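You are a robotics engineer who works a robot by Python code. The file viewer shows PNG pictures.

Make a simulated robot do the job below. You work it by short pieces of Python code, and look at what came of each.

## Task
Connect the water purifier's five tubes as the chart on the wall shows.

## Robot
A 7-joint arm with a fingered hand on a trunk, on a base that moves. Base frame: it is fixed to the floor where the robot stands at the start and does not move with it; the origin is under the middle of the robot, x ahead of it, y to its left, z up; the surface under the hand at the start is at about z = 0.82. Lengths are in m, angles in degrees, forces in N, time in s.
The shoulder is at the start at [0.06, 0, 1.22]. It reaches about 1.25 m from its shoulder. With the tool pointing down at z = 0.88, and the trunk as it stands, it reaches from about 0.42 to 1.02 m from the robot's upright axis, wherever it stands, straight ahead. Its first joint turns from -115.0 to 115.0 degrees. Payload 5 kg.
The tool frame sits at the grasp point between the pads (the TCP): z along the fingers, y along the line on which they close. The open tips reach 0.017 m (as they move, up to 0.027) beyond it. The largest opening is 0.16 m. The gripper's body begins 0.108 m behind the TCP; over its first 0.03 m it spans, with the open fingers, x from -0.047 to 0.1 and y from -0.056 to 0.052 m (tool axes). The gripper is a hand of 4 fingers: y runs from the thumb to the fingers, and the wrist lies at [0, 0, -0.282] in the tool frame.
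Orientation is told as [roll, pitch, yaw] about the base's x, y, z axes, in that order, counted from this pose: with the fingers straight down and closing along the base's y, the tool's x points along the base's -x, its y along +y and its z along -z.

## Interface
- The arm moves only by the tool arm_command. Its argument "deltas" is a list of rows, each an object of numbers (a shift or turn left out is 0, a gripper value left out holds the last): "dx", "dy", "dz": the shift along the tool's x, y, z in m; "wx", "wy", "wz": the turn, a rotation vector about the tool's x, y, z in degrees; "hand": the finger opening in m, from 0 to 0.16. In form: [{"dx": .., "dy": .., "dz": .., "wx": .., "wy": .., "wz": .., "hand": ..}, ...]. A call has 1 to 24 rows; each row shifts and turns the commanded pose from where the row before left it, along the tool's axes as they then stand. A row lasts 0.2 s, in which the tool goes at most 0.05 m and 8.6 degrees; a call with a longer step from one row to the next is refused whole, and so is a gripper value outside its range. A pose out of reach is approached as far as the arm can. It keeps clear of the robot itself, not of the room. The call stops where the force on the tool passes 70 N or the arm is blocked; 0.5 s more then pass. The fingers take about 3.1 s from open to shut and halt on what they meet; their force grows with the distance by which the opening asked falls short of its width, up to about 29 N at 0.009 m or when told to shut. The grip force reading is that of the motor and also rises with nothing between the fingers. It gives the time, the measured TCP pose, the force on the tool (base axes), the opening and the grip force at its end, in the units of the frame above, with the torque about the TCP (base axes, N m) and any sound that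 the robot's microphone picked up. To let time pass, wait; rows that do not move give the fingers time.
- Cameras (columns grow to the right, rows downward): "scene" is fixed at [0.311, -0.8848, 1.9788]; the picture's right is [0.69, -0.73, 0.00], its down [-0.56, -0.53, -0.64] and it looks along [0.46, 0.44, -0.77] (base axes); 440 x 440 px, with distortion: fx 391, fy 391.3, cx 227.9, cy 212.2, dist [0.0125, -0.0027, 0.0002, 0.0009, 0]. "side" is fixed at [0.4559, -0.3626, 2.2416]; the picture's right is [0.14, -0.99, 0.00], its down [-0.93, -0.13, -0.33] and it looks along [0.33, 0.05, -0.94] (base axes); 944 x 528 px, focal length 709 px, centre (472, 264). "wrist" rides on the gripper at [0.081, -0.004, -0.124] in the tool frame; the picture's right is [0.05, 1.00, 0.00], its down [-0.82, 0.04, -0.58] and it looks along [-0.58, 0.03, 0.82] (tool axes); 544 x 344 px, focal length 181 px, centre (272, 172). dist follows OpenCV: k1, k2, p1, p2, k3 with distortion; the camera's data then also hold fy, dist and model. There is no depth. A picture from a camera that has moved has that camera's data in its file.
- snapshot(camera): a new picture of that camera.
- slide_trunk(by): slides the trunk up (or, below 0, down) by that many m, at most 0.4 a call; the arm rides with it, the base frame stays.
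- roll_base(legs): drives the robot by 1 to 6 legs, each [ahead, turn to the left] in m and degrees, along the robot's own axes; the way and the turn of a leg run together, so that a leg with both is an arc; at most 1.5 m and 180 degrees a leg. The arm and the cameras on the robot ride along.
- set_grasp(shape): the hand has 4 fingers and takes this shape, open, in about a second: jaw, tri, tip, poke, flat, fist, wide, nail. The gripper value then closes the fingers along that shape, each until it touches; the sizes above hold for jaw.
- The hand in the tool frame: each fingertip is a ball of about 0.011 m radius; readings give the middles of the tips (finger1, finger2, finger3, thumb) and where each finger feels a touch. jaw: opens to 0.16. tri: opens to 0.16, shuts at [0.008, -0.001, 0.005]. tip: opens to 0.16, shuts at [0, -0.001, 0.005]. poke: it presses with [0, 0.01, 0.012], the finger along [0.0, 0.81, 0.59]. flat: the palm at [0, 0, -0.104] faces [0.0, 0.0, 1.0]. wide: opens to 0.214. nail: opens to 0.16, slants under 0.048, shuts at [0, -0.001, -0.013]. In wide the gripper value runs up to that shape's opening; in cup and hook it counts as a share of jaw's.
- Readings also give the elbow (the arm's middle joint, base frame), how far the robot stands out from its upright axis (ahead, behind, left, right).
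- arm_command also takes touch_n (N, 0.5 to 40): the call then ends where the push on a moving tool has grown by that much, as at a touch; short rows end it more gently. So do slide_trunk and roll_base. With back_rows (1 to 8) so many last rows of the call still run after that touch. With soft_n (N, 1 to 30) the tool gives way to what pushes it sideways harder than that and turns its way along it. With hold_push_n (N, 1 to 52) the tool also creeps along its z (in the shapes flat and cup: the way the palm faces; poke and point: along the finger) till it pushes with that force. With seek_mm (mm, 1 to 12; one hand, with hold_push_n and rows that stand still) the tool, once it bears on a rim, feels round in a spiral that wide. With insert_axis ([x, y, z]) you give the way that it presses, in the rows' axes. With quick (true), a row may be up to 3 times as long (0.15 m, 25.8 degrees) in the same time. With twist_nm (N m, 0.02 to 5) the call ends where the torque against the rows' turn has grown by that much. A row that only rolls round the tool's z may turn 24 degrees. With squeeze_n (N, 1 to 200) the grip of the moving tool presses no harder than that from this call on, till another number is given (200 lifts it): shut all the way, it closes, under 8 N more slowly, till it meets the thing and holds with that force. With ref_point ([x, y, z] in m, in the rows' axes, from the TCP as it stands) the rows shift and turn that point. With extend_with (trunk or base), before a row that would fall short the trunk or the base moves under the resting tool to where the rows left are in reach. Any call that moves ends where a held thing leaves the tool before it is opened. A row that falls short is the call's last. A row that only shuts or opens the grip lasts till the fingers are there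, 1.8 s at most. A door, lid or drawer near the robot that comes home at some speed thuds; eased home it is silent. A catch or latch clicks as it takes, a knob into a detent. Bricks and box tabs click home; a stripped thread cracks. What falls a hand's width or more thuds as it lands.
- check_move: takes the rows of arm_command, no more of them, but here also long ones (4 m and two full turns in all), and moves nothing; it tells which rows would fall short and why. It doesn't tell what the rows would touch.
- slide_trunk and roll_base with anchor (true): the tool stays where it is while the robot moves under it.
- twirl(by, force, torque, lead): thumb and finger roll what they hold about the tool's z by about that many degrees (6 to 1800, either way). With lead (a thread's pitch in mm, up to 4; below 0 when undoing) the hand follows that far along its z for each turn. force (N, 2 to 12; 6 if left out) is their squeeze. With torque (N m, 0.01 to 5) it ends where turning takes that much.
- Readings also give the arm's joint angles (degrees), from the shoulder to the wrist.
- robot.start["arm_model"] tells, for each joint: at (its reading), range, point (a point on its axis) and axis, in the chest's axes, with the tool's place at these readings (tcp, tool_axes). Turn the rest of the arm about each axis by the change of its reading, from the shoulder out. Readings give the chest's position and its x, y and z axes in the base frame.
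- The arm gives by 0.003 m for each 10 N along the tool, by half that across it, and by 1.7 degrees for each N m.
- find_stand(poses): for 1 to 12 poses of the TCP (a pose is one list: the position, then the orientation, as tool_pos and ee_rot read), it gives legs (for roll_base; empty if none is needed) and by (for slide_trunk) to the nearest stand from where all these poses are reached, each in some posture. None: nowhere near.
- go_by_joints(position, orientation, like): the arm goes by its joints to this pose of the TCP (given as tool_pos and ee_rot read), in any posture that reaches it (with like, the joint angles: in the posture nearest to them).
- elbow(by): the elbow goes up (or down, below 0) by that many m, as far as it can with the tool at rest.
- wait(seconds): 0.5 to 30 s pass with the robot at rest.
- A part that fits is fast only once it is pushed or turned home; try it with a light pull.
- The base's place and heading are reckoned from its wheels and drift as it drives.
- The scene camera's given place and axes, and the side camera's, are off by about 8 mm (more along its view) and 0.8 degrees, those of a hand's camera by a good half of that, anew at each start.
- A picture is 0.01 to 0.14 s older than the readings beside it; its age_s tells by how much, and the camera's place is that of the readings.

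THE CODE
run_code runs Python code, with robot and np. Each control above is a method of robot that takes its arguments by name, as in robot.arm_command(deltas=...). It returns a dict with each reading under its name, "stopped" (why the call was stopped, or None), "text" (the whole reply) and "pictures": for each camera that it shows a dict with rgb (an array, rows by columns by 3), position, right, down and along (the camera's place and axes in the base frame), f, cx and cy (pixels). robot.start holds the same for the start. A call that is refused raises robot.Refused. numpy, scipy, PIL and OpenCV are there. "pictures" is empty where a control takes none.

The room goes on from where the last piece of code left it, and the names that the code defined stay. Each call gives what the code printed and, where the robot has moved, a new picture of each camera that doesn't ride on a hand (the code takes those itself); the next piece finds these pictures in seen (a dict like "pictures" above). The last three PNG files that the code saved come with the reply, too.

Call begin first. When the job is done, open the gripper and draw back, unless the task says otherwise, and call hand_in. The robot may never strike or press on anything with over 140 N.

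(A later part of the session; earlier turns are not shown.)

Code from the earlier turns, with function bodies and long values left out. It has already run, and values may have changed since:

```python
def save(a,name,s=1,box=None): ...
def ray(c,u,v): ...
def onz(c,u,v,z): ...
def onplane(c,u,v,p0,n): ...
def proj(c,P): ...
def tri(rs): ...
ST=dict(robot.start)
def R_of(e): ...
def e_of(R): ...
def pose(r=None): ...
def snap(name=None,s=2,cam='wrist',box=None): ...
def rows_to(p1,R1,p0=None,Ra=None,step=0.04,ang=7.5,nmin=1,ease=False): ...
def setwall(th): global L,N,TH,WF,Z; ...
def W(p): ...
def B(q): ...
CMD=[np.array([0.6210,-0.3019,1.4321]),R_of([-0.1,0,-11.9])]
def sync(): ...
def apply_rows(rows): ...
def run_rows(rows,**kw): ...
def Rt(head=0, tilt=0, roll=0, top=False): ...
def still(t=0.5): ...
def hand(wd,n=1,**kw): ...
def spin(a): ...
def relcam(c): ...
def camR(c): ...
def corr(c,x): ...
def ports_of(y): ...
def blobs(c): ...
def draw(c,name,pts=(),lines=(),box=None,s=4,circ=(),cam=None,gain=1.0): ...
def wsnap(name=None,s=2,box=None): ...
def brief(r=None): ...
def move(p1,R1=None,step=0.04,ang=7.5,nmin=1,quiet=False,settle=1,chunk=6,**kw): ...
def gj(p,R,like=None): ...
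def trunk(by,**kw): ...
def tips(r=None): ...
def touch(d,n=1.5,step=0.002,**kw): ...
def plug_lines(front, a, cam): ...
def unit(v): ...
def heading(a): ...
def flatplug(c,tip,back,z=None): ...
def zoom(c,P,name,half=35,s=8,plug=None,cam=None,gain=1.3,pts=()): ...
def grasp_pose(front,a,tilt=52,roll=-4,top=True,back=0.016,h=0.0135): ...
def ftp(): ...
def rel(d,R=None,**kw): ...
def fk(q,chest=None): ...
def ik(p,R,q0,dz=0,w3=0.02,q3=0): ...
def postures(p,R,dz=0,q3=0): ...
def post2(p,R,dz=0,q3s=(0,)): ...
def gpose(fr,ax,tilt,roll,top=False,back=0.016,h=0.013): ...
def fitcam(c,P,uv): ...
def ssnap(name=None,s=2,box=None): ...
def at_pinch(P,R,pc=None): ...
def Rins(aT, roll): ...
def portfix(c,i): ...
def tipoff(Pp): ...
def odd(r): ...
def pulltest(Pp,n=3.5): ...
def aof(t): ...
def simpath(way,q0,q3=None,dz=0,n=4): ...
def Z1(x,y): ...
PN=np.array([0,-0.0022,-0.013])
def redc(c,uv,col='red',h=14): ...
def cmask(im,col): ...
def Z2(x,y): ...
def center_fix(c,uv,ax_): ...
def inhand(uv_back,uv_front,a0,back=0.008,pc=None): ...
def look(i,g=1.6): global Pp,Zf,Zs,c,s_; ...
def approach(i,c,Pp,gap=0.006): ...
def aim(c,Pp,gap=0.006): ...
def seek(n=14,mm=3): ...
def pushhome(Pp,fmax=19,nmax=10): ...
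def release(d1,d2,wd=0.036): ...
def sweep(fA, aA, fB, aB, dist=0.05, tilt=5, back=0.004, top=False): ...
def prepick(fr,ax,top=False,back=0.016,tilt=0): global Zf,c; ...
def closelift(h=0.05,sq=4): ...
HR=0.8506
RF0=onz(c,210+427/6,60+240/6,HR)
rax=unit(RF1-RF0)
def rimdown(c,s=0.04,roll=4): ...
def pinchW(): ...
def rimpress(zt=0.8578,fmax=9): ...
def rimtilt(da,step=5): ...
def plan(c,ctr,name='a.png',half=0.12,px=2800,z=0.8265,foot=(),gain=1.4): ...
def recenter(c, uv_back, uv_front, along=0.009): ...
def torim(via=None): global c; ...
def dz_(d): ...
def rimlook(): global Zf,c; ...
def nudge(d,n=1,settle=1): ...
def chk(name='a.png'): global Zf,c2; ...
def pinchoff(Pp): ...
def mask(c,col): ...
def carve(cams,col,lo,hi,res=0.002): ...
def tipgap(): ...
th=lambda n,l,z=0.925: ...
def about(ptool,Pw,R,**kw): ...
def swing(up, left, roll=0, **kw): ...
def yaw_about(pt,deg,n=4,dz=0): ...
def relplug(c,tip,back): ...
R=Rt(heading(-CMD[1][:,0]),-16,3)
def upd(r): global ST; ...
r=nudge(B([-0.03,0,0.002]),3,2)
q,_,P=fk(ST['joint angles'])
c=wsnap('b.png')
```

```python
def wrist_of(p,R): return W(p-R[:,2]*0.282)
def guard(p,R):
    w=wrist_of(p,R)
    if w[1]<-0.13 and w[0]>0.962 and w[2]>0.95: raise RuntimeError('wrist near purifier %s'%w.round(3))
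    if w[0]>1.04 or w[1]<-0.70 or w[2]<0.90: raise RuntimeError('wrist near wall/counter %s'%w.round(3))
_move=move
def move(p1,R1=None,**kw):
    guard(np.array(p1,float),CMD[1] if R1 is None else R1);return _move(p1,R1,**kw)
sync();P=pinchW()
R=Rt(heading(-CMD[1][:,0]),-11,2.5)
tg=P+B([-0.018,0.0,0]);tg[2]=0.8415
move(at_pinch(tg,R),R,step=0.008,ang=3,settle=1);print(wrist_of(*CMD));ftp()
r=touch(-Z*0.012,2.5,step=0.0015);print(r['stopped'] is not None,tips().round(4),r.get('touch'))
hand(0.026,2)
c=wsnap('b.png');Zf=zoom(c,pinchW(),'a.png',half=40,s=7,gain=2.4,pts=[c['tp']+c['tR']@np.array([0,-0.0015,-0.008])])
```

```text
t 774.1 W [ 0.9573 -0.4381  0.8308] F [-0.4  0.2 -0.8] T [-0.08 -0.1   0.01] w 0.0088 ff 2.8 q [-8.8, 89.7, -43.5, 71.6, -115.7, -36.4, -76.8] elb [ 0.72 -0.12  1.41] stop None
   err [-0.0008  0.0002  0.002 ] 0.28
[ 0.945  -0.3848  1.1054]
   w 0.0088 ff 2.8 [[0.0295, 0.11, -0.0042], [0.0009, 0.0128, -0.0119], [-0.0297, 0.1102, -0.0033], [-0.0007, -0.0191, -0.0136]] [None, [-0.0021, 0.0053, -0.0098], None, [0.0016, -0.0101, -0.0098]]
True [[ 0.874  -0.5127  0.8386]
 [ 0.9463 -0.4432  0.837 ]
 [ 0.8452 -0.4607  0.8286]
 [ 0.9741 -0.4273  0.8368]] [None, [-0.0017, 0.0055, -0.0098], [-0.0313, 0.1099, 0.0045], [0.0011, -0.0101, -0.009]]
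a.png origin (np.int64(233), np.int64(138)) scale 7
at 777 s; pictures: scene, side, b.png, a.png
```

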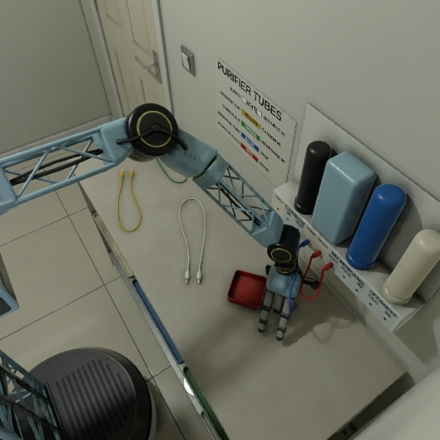

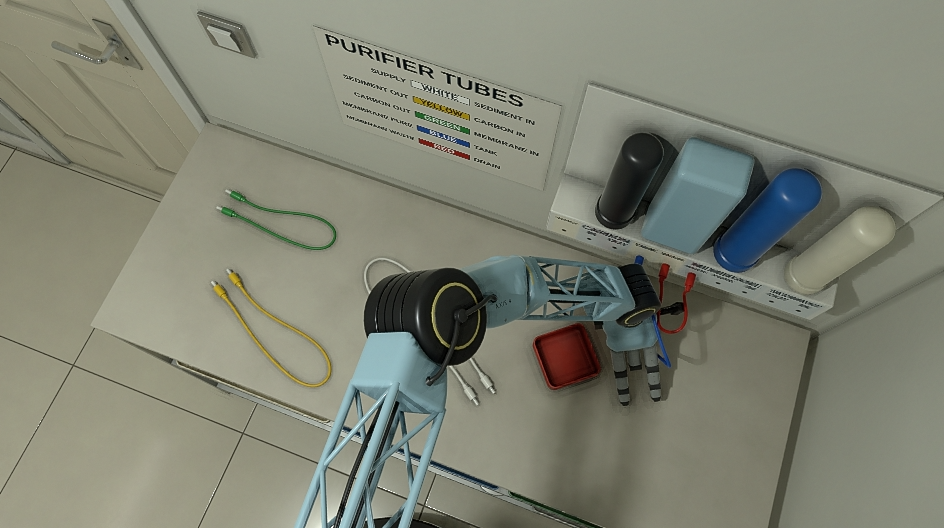

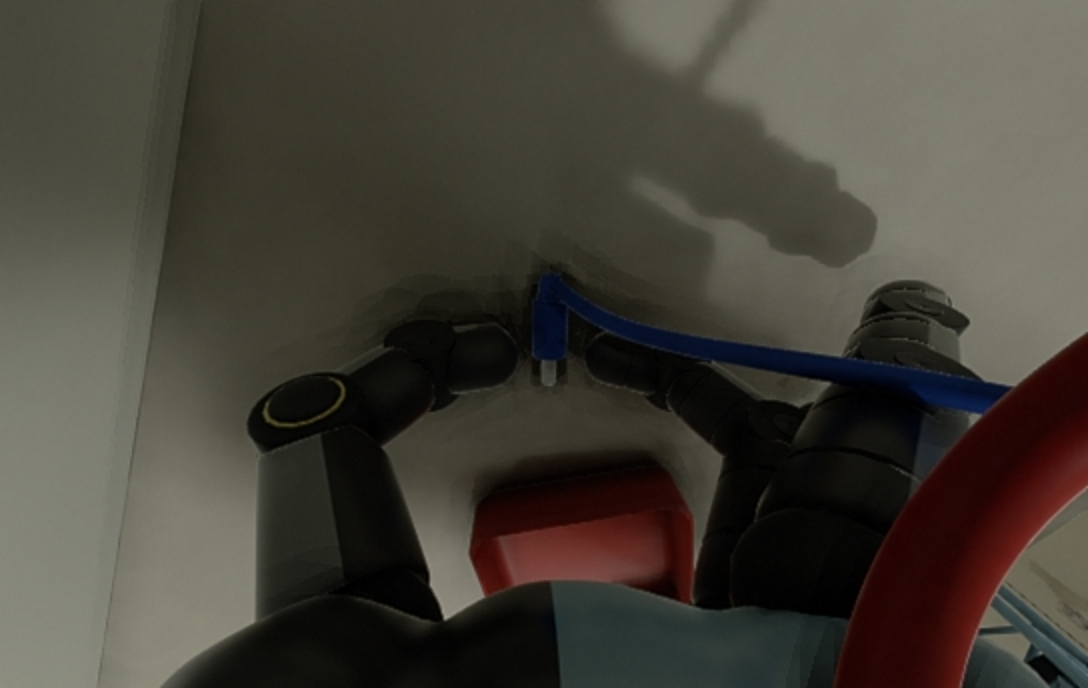

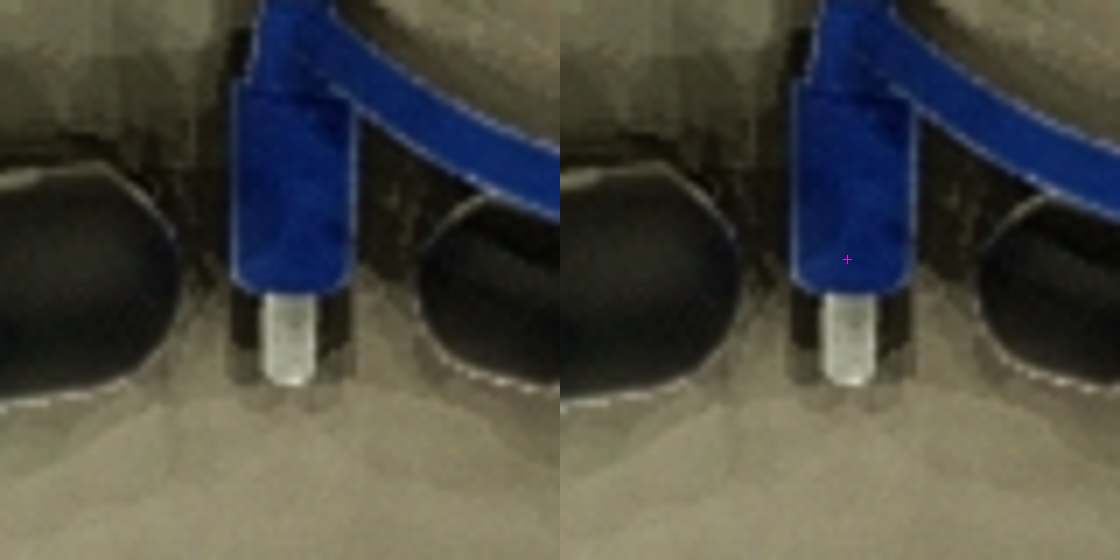

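```python
sync();xh=unit(CMD[1][:,0]*[1,1,0])
P=pinchW();R=Rt(heading(-CMD[1][:,0])-4,-11,2.5)
move(at_pinch(P+xh*0.0145-Z*0.001,R),R,step=0.004,ang=1.5,settle=0,quiet=True);print(wrist_of(*CMD))
r=touch(-Z*0.006,2.0,step=0.001);print(r['stopped'] is not None,tips().round(4),r.get('touch'))
c=wsnap('b.png');Zf=zoom(c,pinchW(),'a.png',half=40,s=7,gain=2.4,pts=[c['tp']+c['tR']@np.array([0,-0.0015,-0.008])])
```

```text
[ 0.9546 -0.3974  1.1004]
True [[ 0.8607 -0.5253  0.8458]
 [ 0.9417 -0.4584  0.8343]
 [ 0.8383 -0.4703  0.8343]
 [ 0.9875 -0.4394  0.8327]] [None, None, None, [-0.007, -0.0156, -0.0034]]
a.png origin (np.int64(233), np.int64(141)) scale 7
at 780 s; pictures: scene, side, b.png, a.png
```

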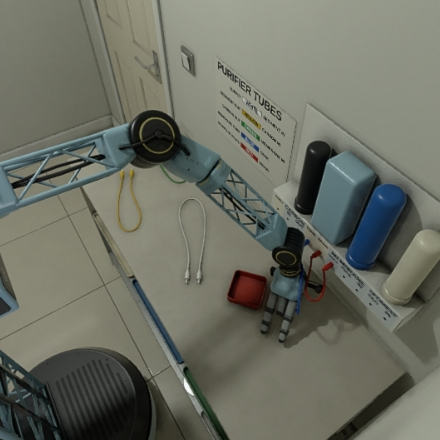

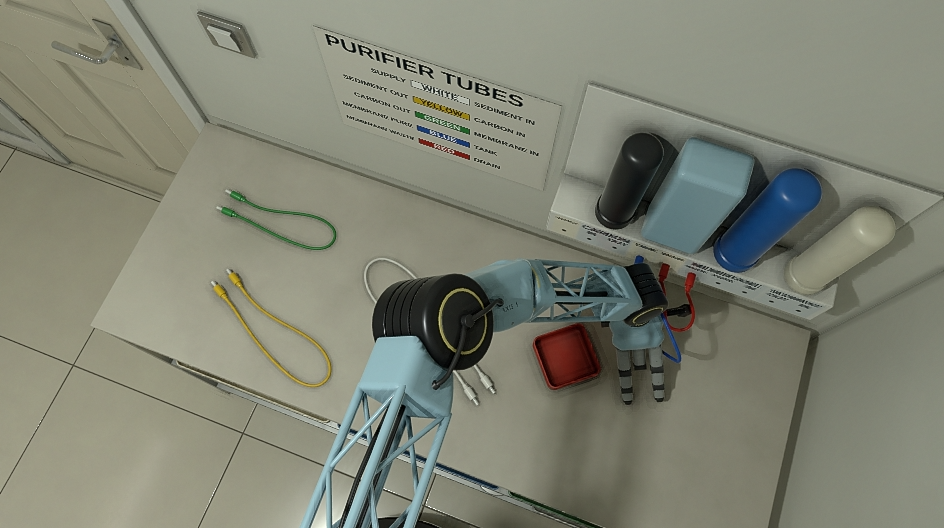

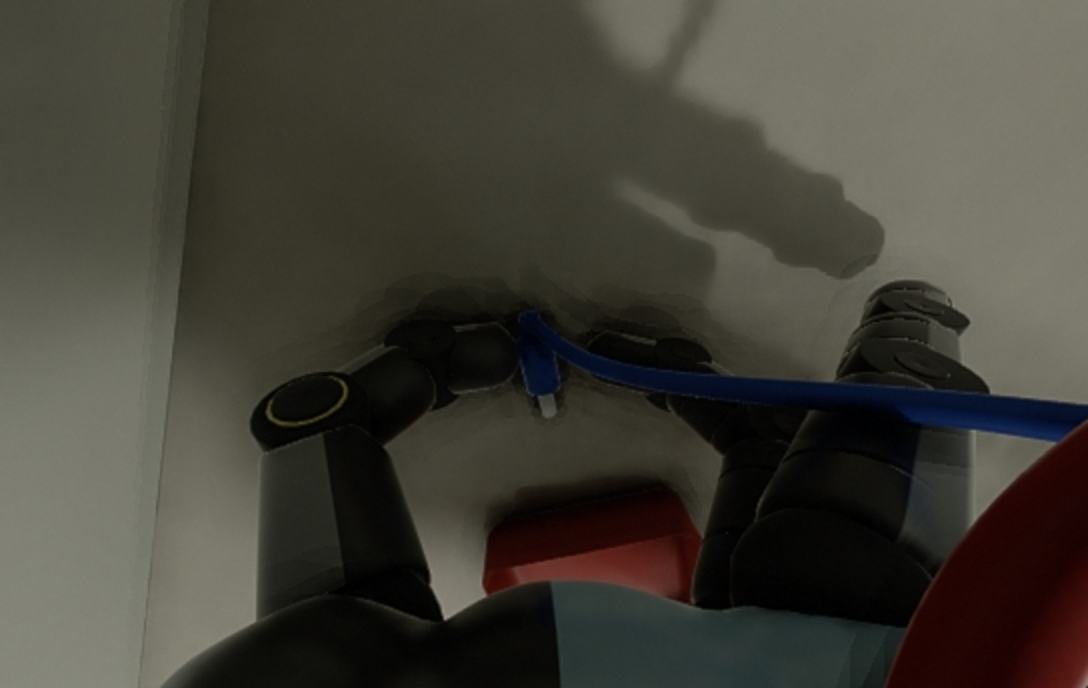

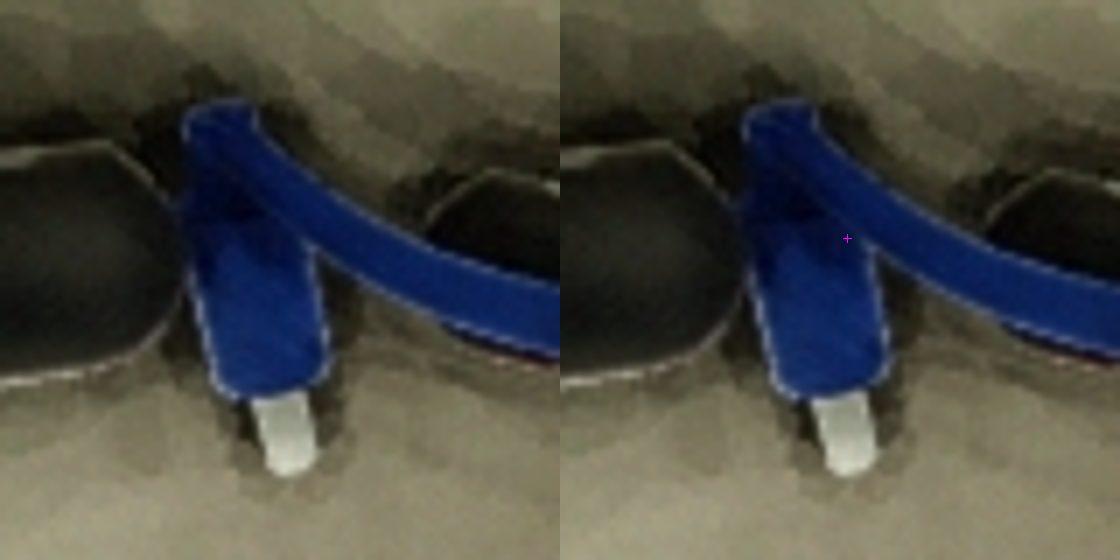

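```python
r=run_rows([{'hand':0.0}],squeeze_n=4);ftp()
r=nudge(Z*0.014+B([-0.004,0.004,0]),2,0);ftp()
c=wsnap();Zf=zoom(c,pinchW(),'a.png',half=30,s=9,gain=2.4,pts=[pinchW()])
if ST['gripper_width']>0.005:
    R=Rt(108,-8,3)
    move(at_pinch(B([0.955,-0.41,0.885]),R),R,step=0.015,quiet=True,settle=0)
    R=Rt(90,0,6)
    move(at_pinch(B([0.89,-0.31,0.89]),R),R,step=0.02,settle=1);ftp()
c=wsnap('b.png')
```

```text
w 0.0099 ff 3.6 [[0.0299, 0.1136, -0.006], [-0.0001, 0.0147, -0.0126], [-0.0304, 0.1166, -0.0095], [-0.0004, -0.0198, -0.0147]] [None, [-0.0028, 0.0052, -0.01], [-0.0315, 0.1161, -0.0004], [0.0014, -0.011, -0.0092]]
   w 0.0083 ff 4.0 [[0.0296, 0.1061, -0.001], [0.0, 0.0118, -0.0111], [-0.0302, 0.1077, -0.0021], [-0.0006, -0.0189, -0.0136]] [None, [-0.0019, 0.005, -0.0103], None, [0.001, -0.0091, -0.0097]]
a.png origin (np.int64(242), np.int64(150)) scale 9
t 786.4 W [ 0.8862 -0.3113  0.8781] F [0.4 0.3 0.5] T [-0.01 -0.02  0.  ] w 0.0083 ff 4.1 q [-17.2, 82.5, -43.2, 84.9, -112.6, -48.7, -53.2] elb [ 0.7  -0.05  1.48] stop None
   err [-0.0003 -0.0013  0.0008] 0.41
   w 0.0083 ff 4.1 [[0.0296, 0.1061, -0.001], [0.0, 0.0118, -0.0111], [-0.0298, 0.1052, -0.0012], [-0.0006, -0.0189, -0.0136]] [None, [-0.0019, 0.005, -0.0105], None, [0.0009, -0.0083, -0.0102]]
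at 787 s; pictures: scene, side, a.png, b.png
```

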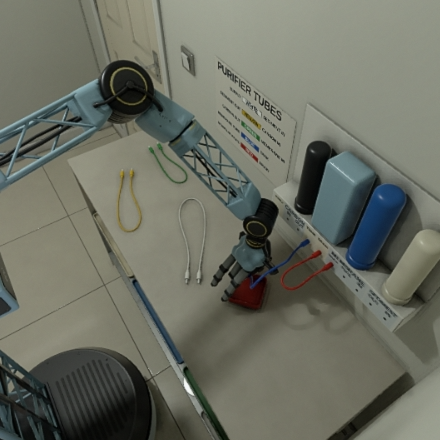

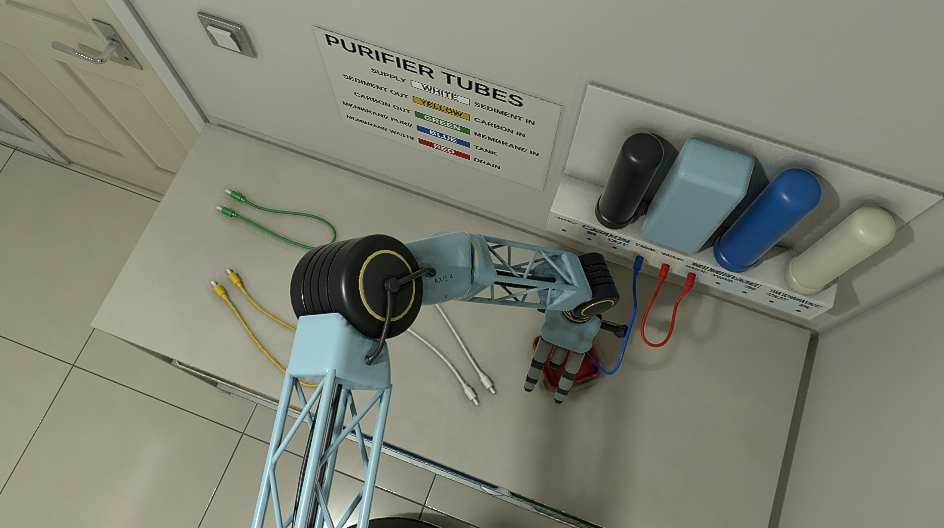

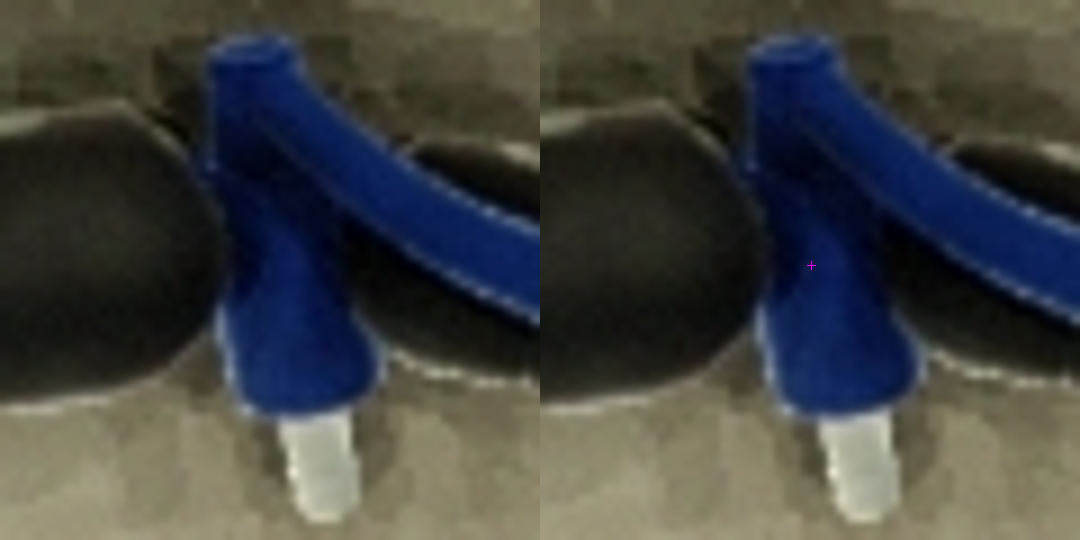

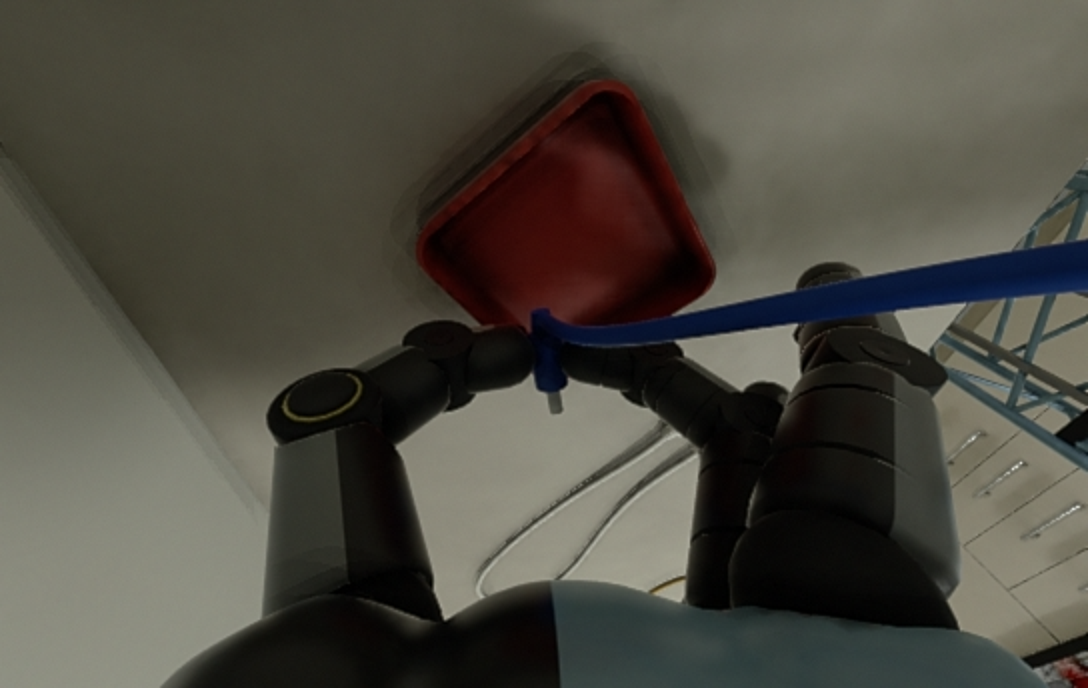

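```python
for p in ((716,272),(608,80),(417,250)): print(W(onz(c,p[0]/2,p[1]/2,HR)).round(4))
rax0,RF00=rax.copy(),RF0.copy()
rax=unit(B([np.cos(np.radians(38.5)),np.sin(np.radians(38.5)),0]));RF0=B([0.807,-0.3155,HR])
R=Rt(38.5,0,12)
move(at_pinch(RF0+rax*0.05+Z*0.035,R),R,step=0.02,ang=6,settle=3);ftp()
c=wsnap('b.png');draw(c,'a.png',lines=[(RF0,RF0+rax*0.09)],box=(210,60,350,220),s=6,gain=1.7)
```

```text
[ 0.8051 -0.3317  0.8506]
[ 0.8707 -0.4044  0.8506]
[ 0.9454 -0.3413  0.8506]
t 789.6 W [ 0.8447 -0.2799  0.8733] F [0.2 0.6 0.6] T [-0.01  0.02 -0.03] w 0.0083 ff 3.7 q [-17.2, 82.5, -43.3, 89.7, -104.3, -56.0, -11.1] elb [ 0.7  -0.05  1.48] stop None
   err [ 0.0016  0.0007 -0.    ] 0.52
   w 0.0083 ff 3.7 [[0.0296, 0.1061, -0.001], [0.0, 0.0118, -0.0111], [-0.0298, 0.1052, -0.0012], [-0.0006, -0.0189, -0.0136]] [None, [-0.0024, 0.0047, -0.0098], None, [0.0007, -0.0094, -0.0107]]
at 790 s; pictures: scene, side, b.png, a.png
```

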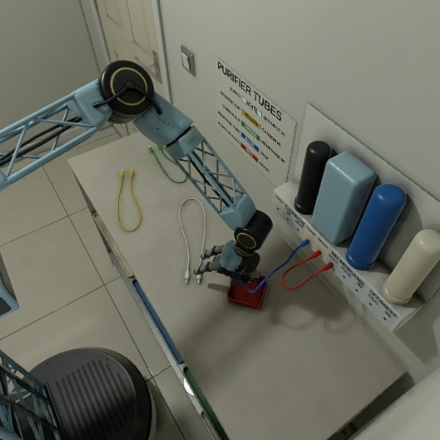

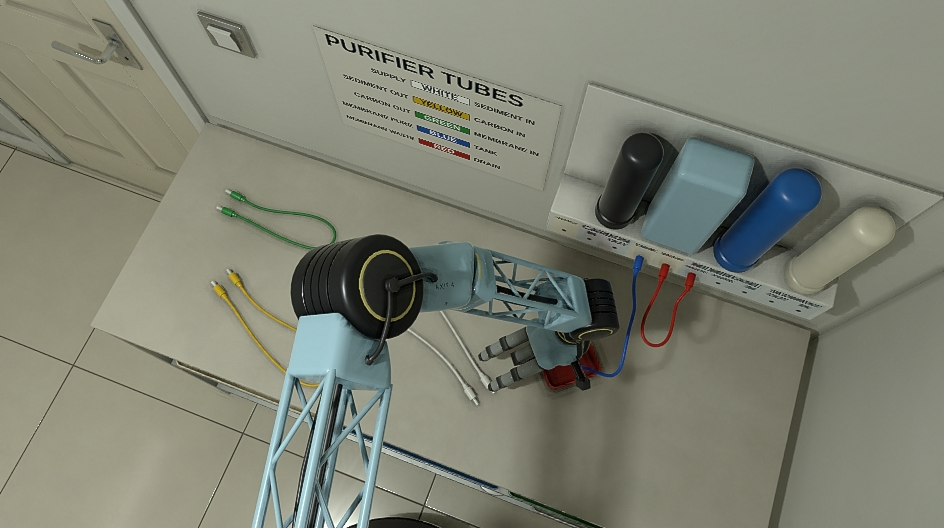

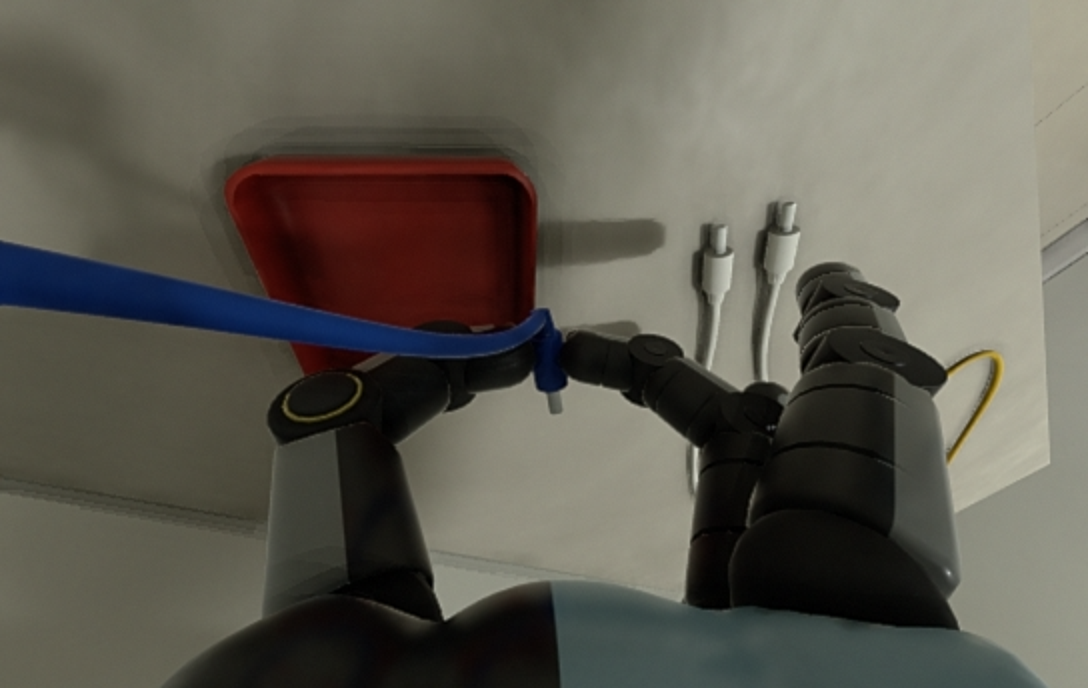

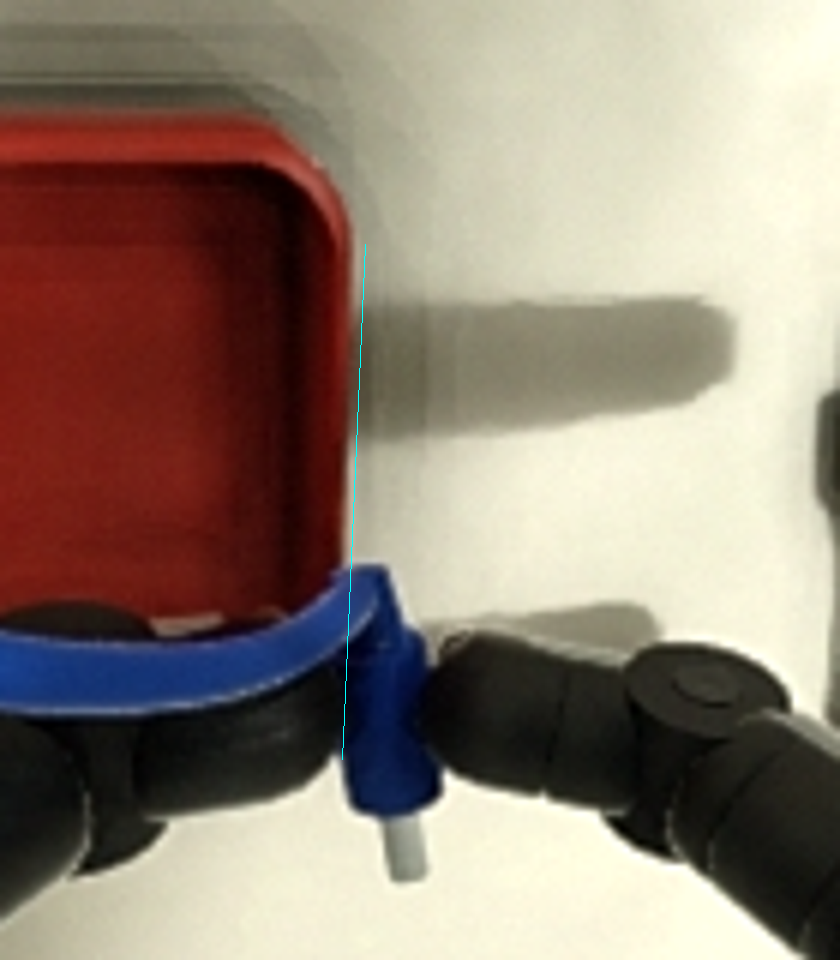

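```python
A_=onz(c,210+342/6,60+280/6,HR);B_=onz(c,210+334/6,60+560/6,HR);rax=unit(B_-A_);RF0=A_.copy();print(W(A_),W(B_),heading(rax))
def rimdown2(c,s=0.04,roll=12,dh=0):
    gT=np.array([0,-0.0018,-0.008])
    R=Rt(heading(rax)+dh,0,roll);tg=RF0+rax*s+Z*0.007
    off=CMD[0]-c['tp']
    move(tg+Z*0.008-R@gT+off,R,step=0.012,quiet=True,settle=2)
    r=touch(-Z*0.014,1.5,step=0.001);p,R=pose();bc=p+R@gT
    print(r['stopped'] is not None,'lat %.4f z %.4f'%(np.cross(rax,bc-RF0)[2],bc[2]));ftp()
rimdown2(c,s=0.04,roll=12,dh=-4)
rimlook();print(pinchW()[2],tips().round(4))
```

```text
[ 0.8125 -0.3151  0.8506] [ 0.8465 -0.2878  0.8506] 38.72821022032748
True lat 0.0024 z 0.8603
   w 0.0087 ff 4.4 [[0.0296, 0.1061, -0.001], [0.0, 0.0118, -0.0111], [-0.0298, 0.1052, -0.0012], [-0.0006, -0.0189, -0.0136]] [None, [-0.0015, 0.0049, -0.0102], None, [0.0017, -0.009, -0.0107]]
b.png origin (np.int64(248), np.int64(154)) scale 11
0.8651329069860471 [[ 0.7574 -0.2166  0.8764]
 [ 0.8349 -0.2779  0.8663]
 [ 0.807  -0.1839  0.8765]
 [ 0.8526 -0.3028  0.8622]]
at 793 s; pictures: scene, side, b.png
```

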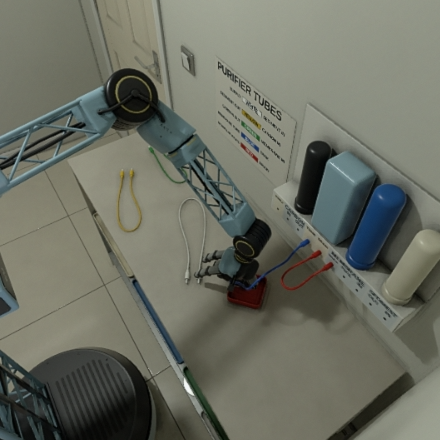

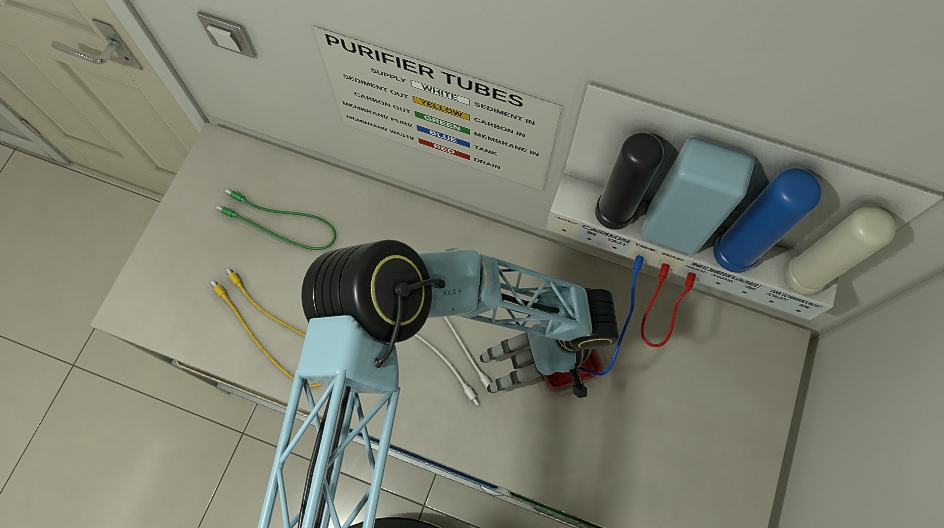

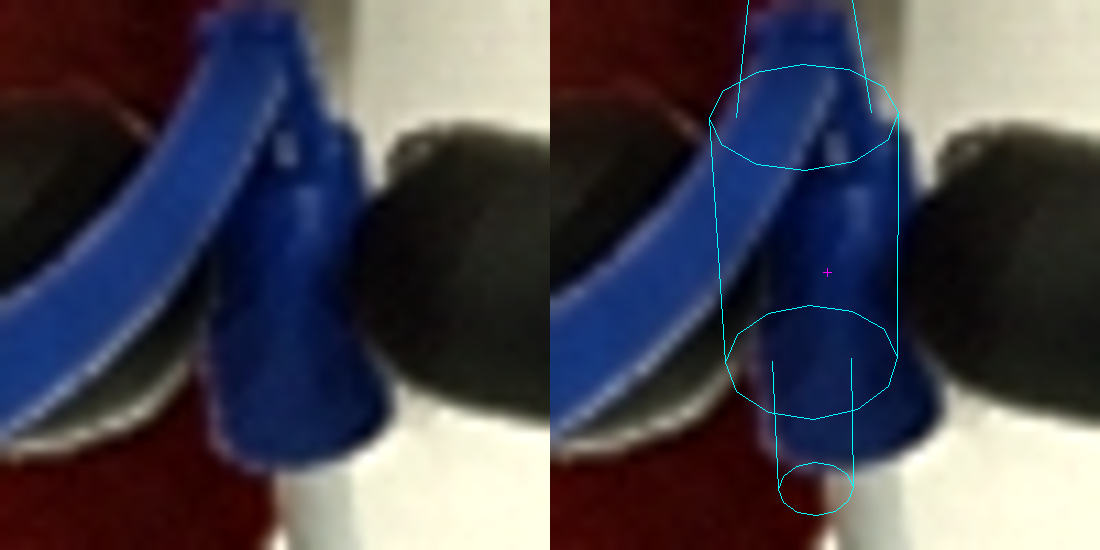

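```python
dz_(0.0007)
yaw_about(PN,-6,n=2)
r=run_rows([{'hand':0.0}],squeeze_n=1.5);ftp()
dz_(-0.0028);print(pinchW()[2],W(ST['wrist_force']))
rimtilt(-20)
dz_(-0.001)
rimlook();print(tips().round(4))
```

```text
w 0.0085 ff 1.7 [[0.0302, 0.1111, -0.0034], [-0.0007, 0.0142, -0.0119], [-0.03, 0.1096, -0.0034], [-0.0006, -0.0189, -0.0136]] [None, [-0.0015, 0.0044, -0.0102], None, [0.0014, -0.0088, -0.0094]]
0.8636329069860471 [0.037  0.3141 2.3   ]
   tilt 13.1 z 0.8635 F [1.5 0.1 2.5] 0.0096 [-13.8, 82.3, -39.6, 92.7, -94.9, -52.6, -12.0]
   tilt 15.9 z 0.8628 F [1.2 0.6 3.3] 0.0093 [-11.5, 81.2, -37.3, 94.6, -89.7, -52.0, -18.6]
   tilt 19.4 z 0.8619 F [-0.7 -0.2  2.6] 0.0092 [-9.3, 80.2, -35.1, 97.0, -83.3, -51.8, -26.2]
   tilt 23.6 z 0.8633 F [0.8 0.2 3.4] 0.0092 [-7.0, 79.7, -33.1, 98.8, -77.7, -53.1, -33.0]
   w 0.0092 ff 1.6 [[0.0302, 0.1162, -0.0095], [0.0004, 0.0137, -0.0114], [-0.0304, 0.1167, -0.0096], [-0.0006, -0.0189, -0.0136]] [None, [-0.0002, 0.006, -0.0092], None, [0.0026, -0.0088, -0.0099]]
b.png origin (np.int64(248), np.int64(154)) scale 11
[[ 0.762  -0.1973  0.8745]
 [ 0.8352 -0.2744  0.8639]
 [ 0.8139 -0.1737  0.8951]
 [ 0.8508 -0.3027  0.8591]]
at 800 s; pictures: scene, side, b.png
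```

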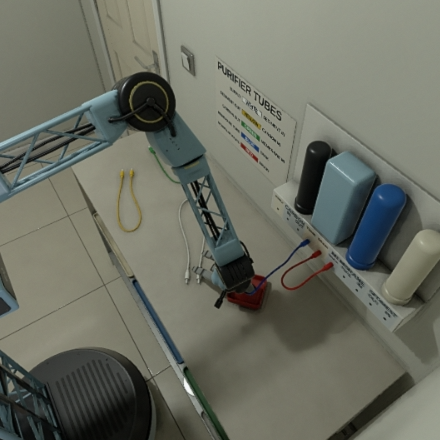

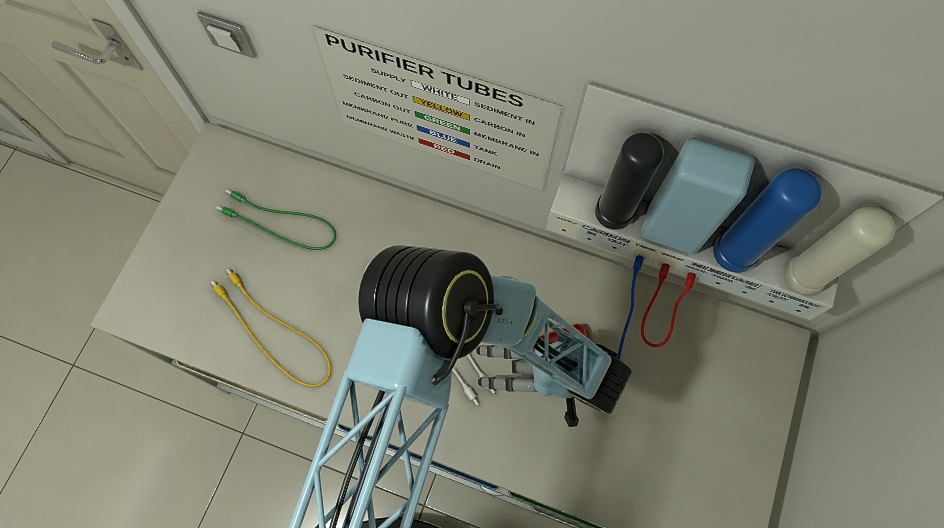

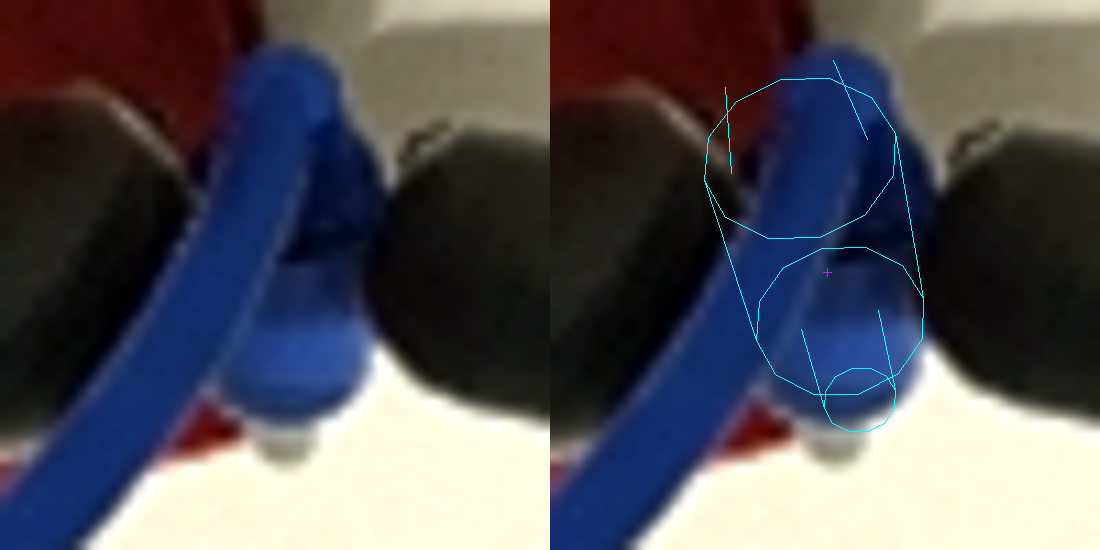

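```python
yaw_about(PN,8,n=3)
dz_(-0.0008)
rimtilt(-15)
dz_(-0.0008)
rimlook();print(tips().round(4),pinchW()[2]);c=wsnap('a.png')
```

```text
tilt 27.6 z 0.8616 F [-0.1 -0.   3.4] 0.0093 [-4.7, 80.4, -32.3, 97.8, -77.4, -56.8, -42.2]
   tilt 32.0 z 0.8622 F [0.2 0.6 4. ] 0.0094 [-2.3, 80.6, -30.5, 98.7, -73.5, -59.2, -47.3]
   tilt 36.9 z 0.8629 F [0.1 0.5 2.8] 0.0094 [0.3, 81.1, -28.7, 99.4, -69.8, -62.4, -52.5]
   w 0.0094 ff 1.6 [[0.0302, 0.1162, -0.0095], [0.0004, 0.0137, -0.0114], [-0.0304, 0.1167, -0.0096], [-0.0006, -0.0189, -0.0136]] [None, [0.0015, 0.0056, -0.0101], None, [0.0027, -0.0079, -0.0116]]
b.png origin (np.int64(248), np.int64(154)) scale 11
[[ 0.7531 -0.2057  0.8657]
 [ 0.8337 -0.2747  0.8629]
 [ 0.7969 -0.1816  0.9001]
 [ 0.8531 -0.3014  0.8577]] 0.8604108638864503
at 805 s; pictures: scene, side, b.png, a.png
```

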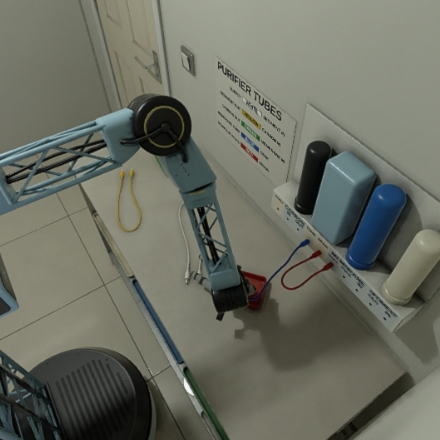

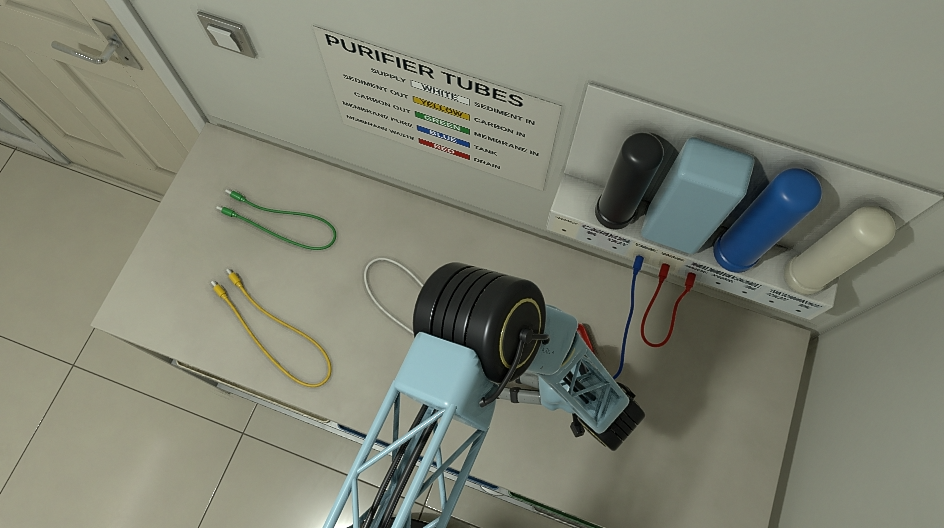

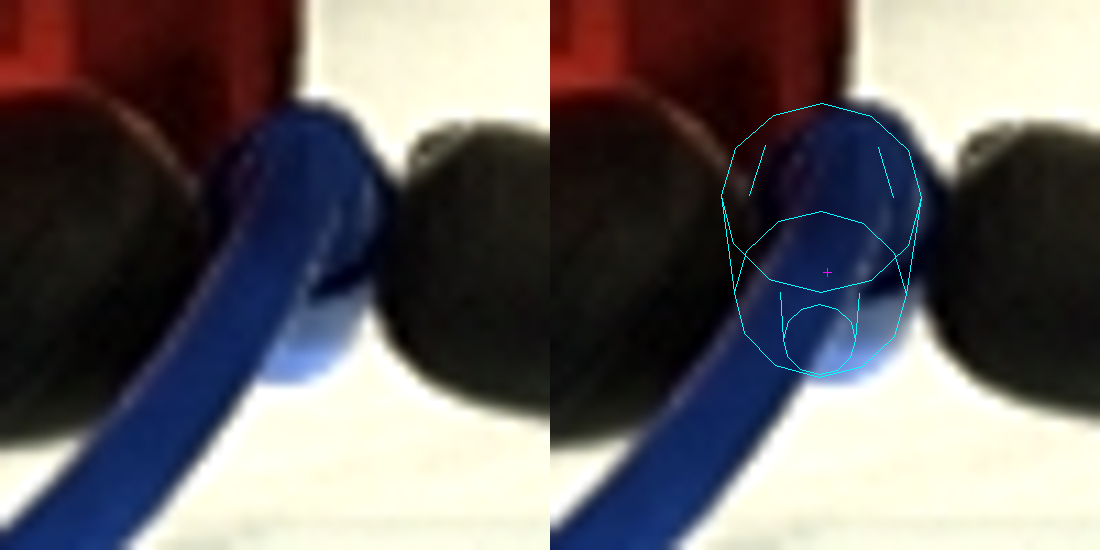

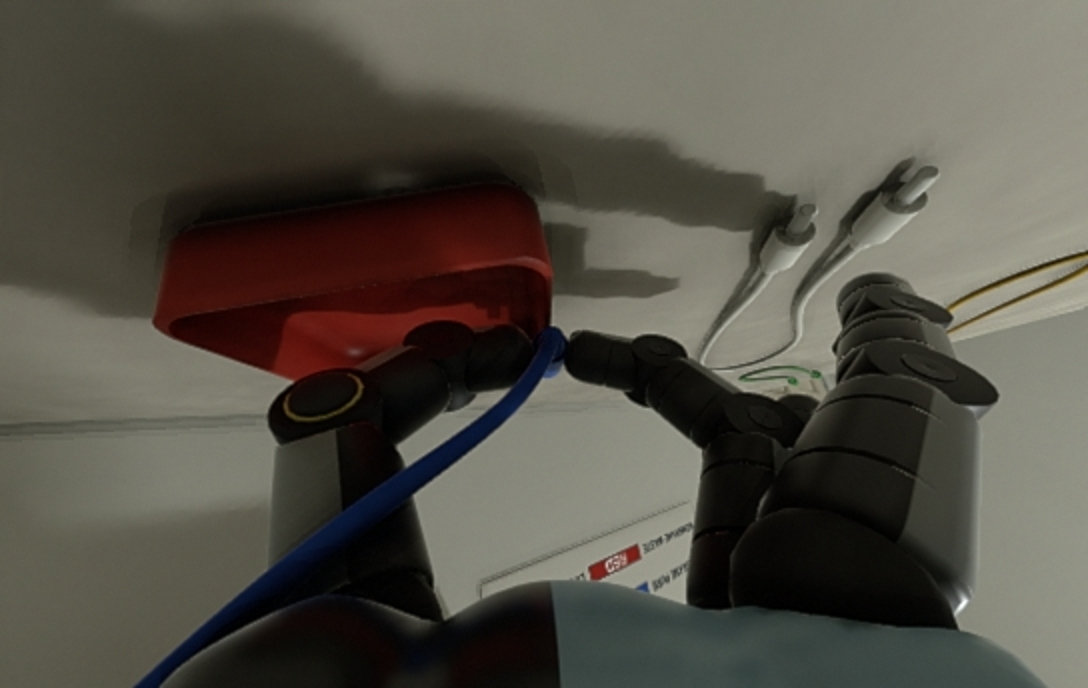

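```python
dz_(-0.0012)
rimtilt(-10)
dz_(-0.001)
rimtilt(-10)
rimlook();print(tips().round(4),pinchW()[2]);c=wsnap('a.png');brief()
```

```text
tilt 41.3 z 0.8603 F [ 0.4 -0.4  4.2] 0.0097 [2.5, 82.0, -27.1, 99.5, -67.1, -65.5, -56.3]
   tilt 46.4 z 0.8607 F [-0.4 -0.3  4. ] 0.0097 [5.1, 83.0, -25.3, 99.7, -64.1, -69.2, -60.3]
   w 0.0097 ff 1.7 [[0.0302, 0.1162, -0.0095], [-0.0003, 0.0146, -0.0107], [-0.0304, 0.1167, -0.0096], [-0.0006, -0.0189, -0.0136]] [None, [0.001, 0.0071, -0.0108], None, [0.0015, -0.0078, -0.0121]]
   tilt 51.0 z 0.8580 F [0.3 0.5 2.3] 0.0094 [7.4, 84.4, -23.8, 98.9, -62.6, -72.9, -63.4]
   tilt 55.7 z 0.8579 F [1.1 1.  2.9] 0.0094 [9.7, 85.7, -22.2, 98.3, -61.2, -76.5, -66.1]
   w 0.0094 ff 1.3 [[0.0302, 0.1162, -0.0095], [0.0002, 0.014, -0.011], [-0.0299, 0.1184, -0.0095], [-0.0006, -0.0189, -0.0136]] [None, [0.0013, 0.0064, -0.0121], None, [0.0002, -0.0083, -0.0122]]
b.png origin (np.int64(248), np.int64(154)) scale 11
[[ 0.7597 -0.2021  0.8573]
 [ 0.8357 -0.2767  0.8601]
 [ 0.7924 -0.188   0.9057]
 [ 0.8539 -0.3037  0.8552]] 0.8579365191033459
t 809.0 W [ 0.8504 -0.2811  0.8511] F [ 0.8 -0.6  2.2] T [-0.1   0.1   0.09] w 0.0094 ff 1.3 q [9.7, 85.8, -22.2, 98.2, -61.3, -76.7, -66.1] elb [ 0.71 -0.27  1.44] stop None
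at 809 s; pictures: scene, side, b.png, a.png
```

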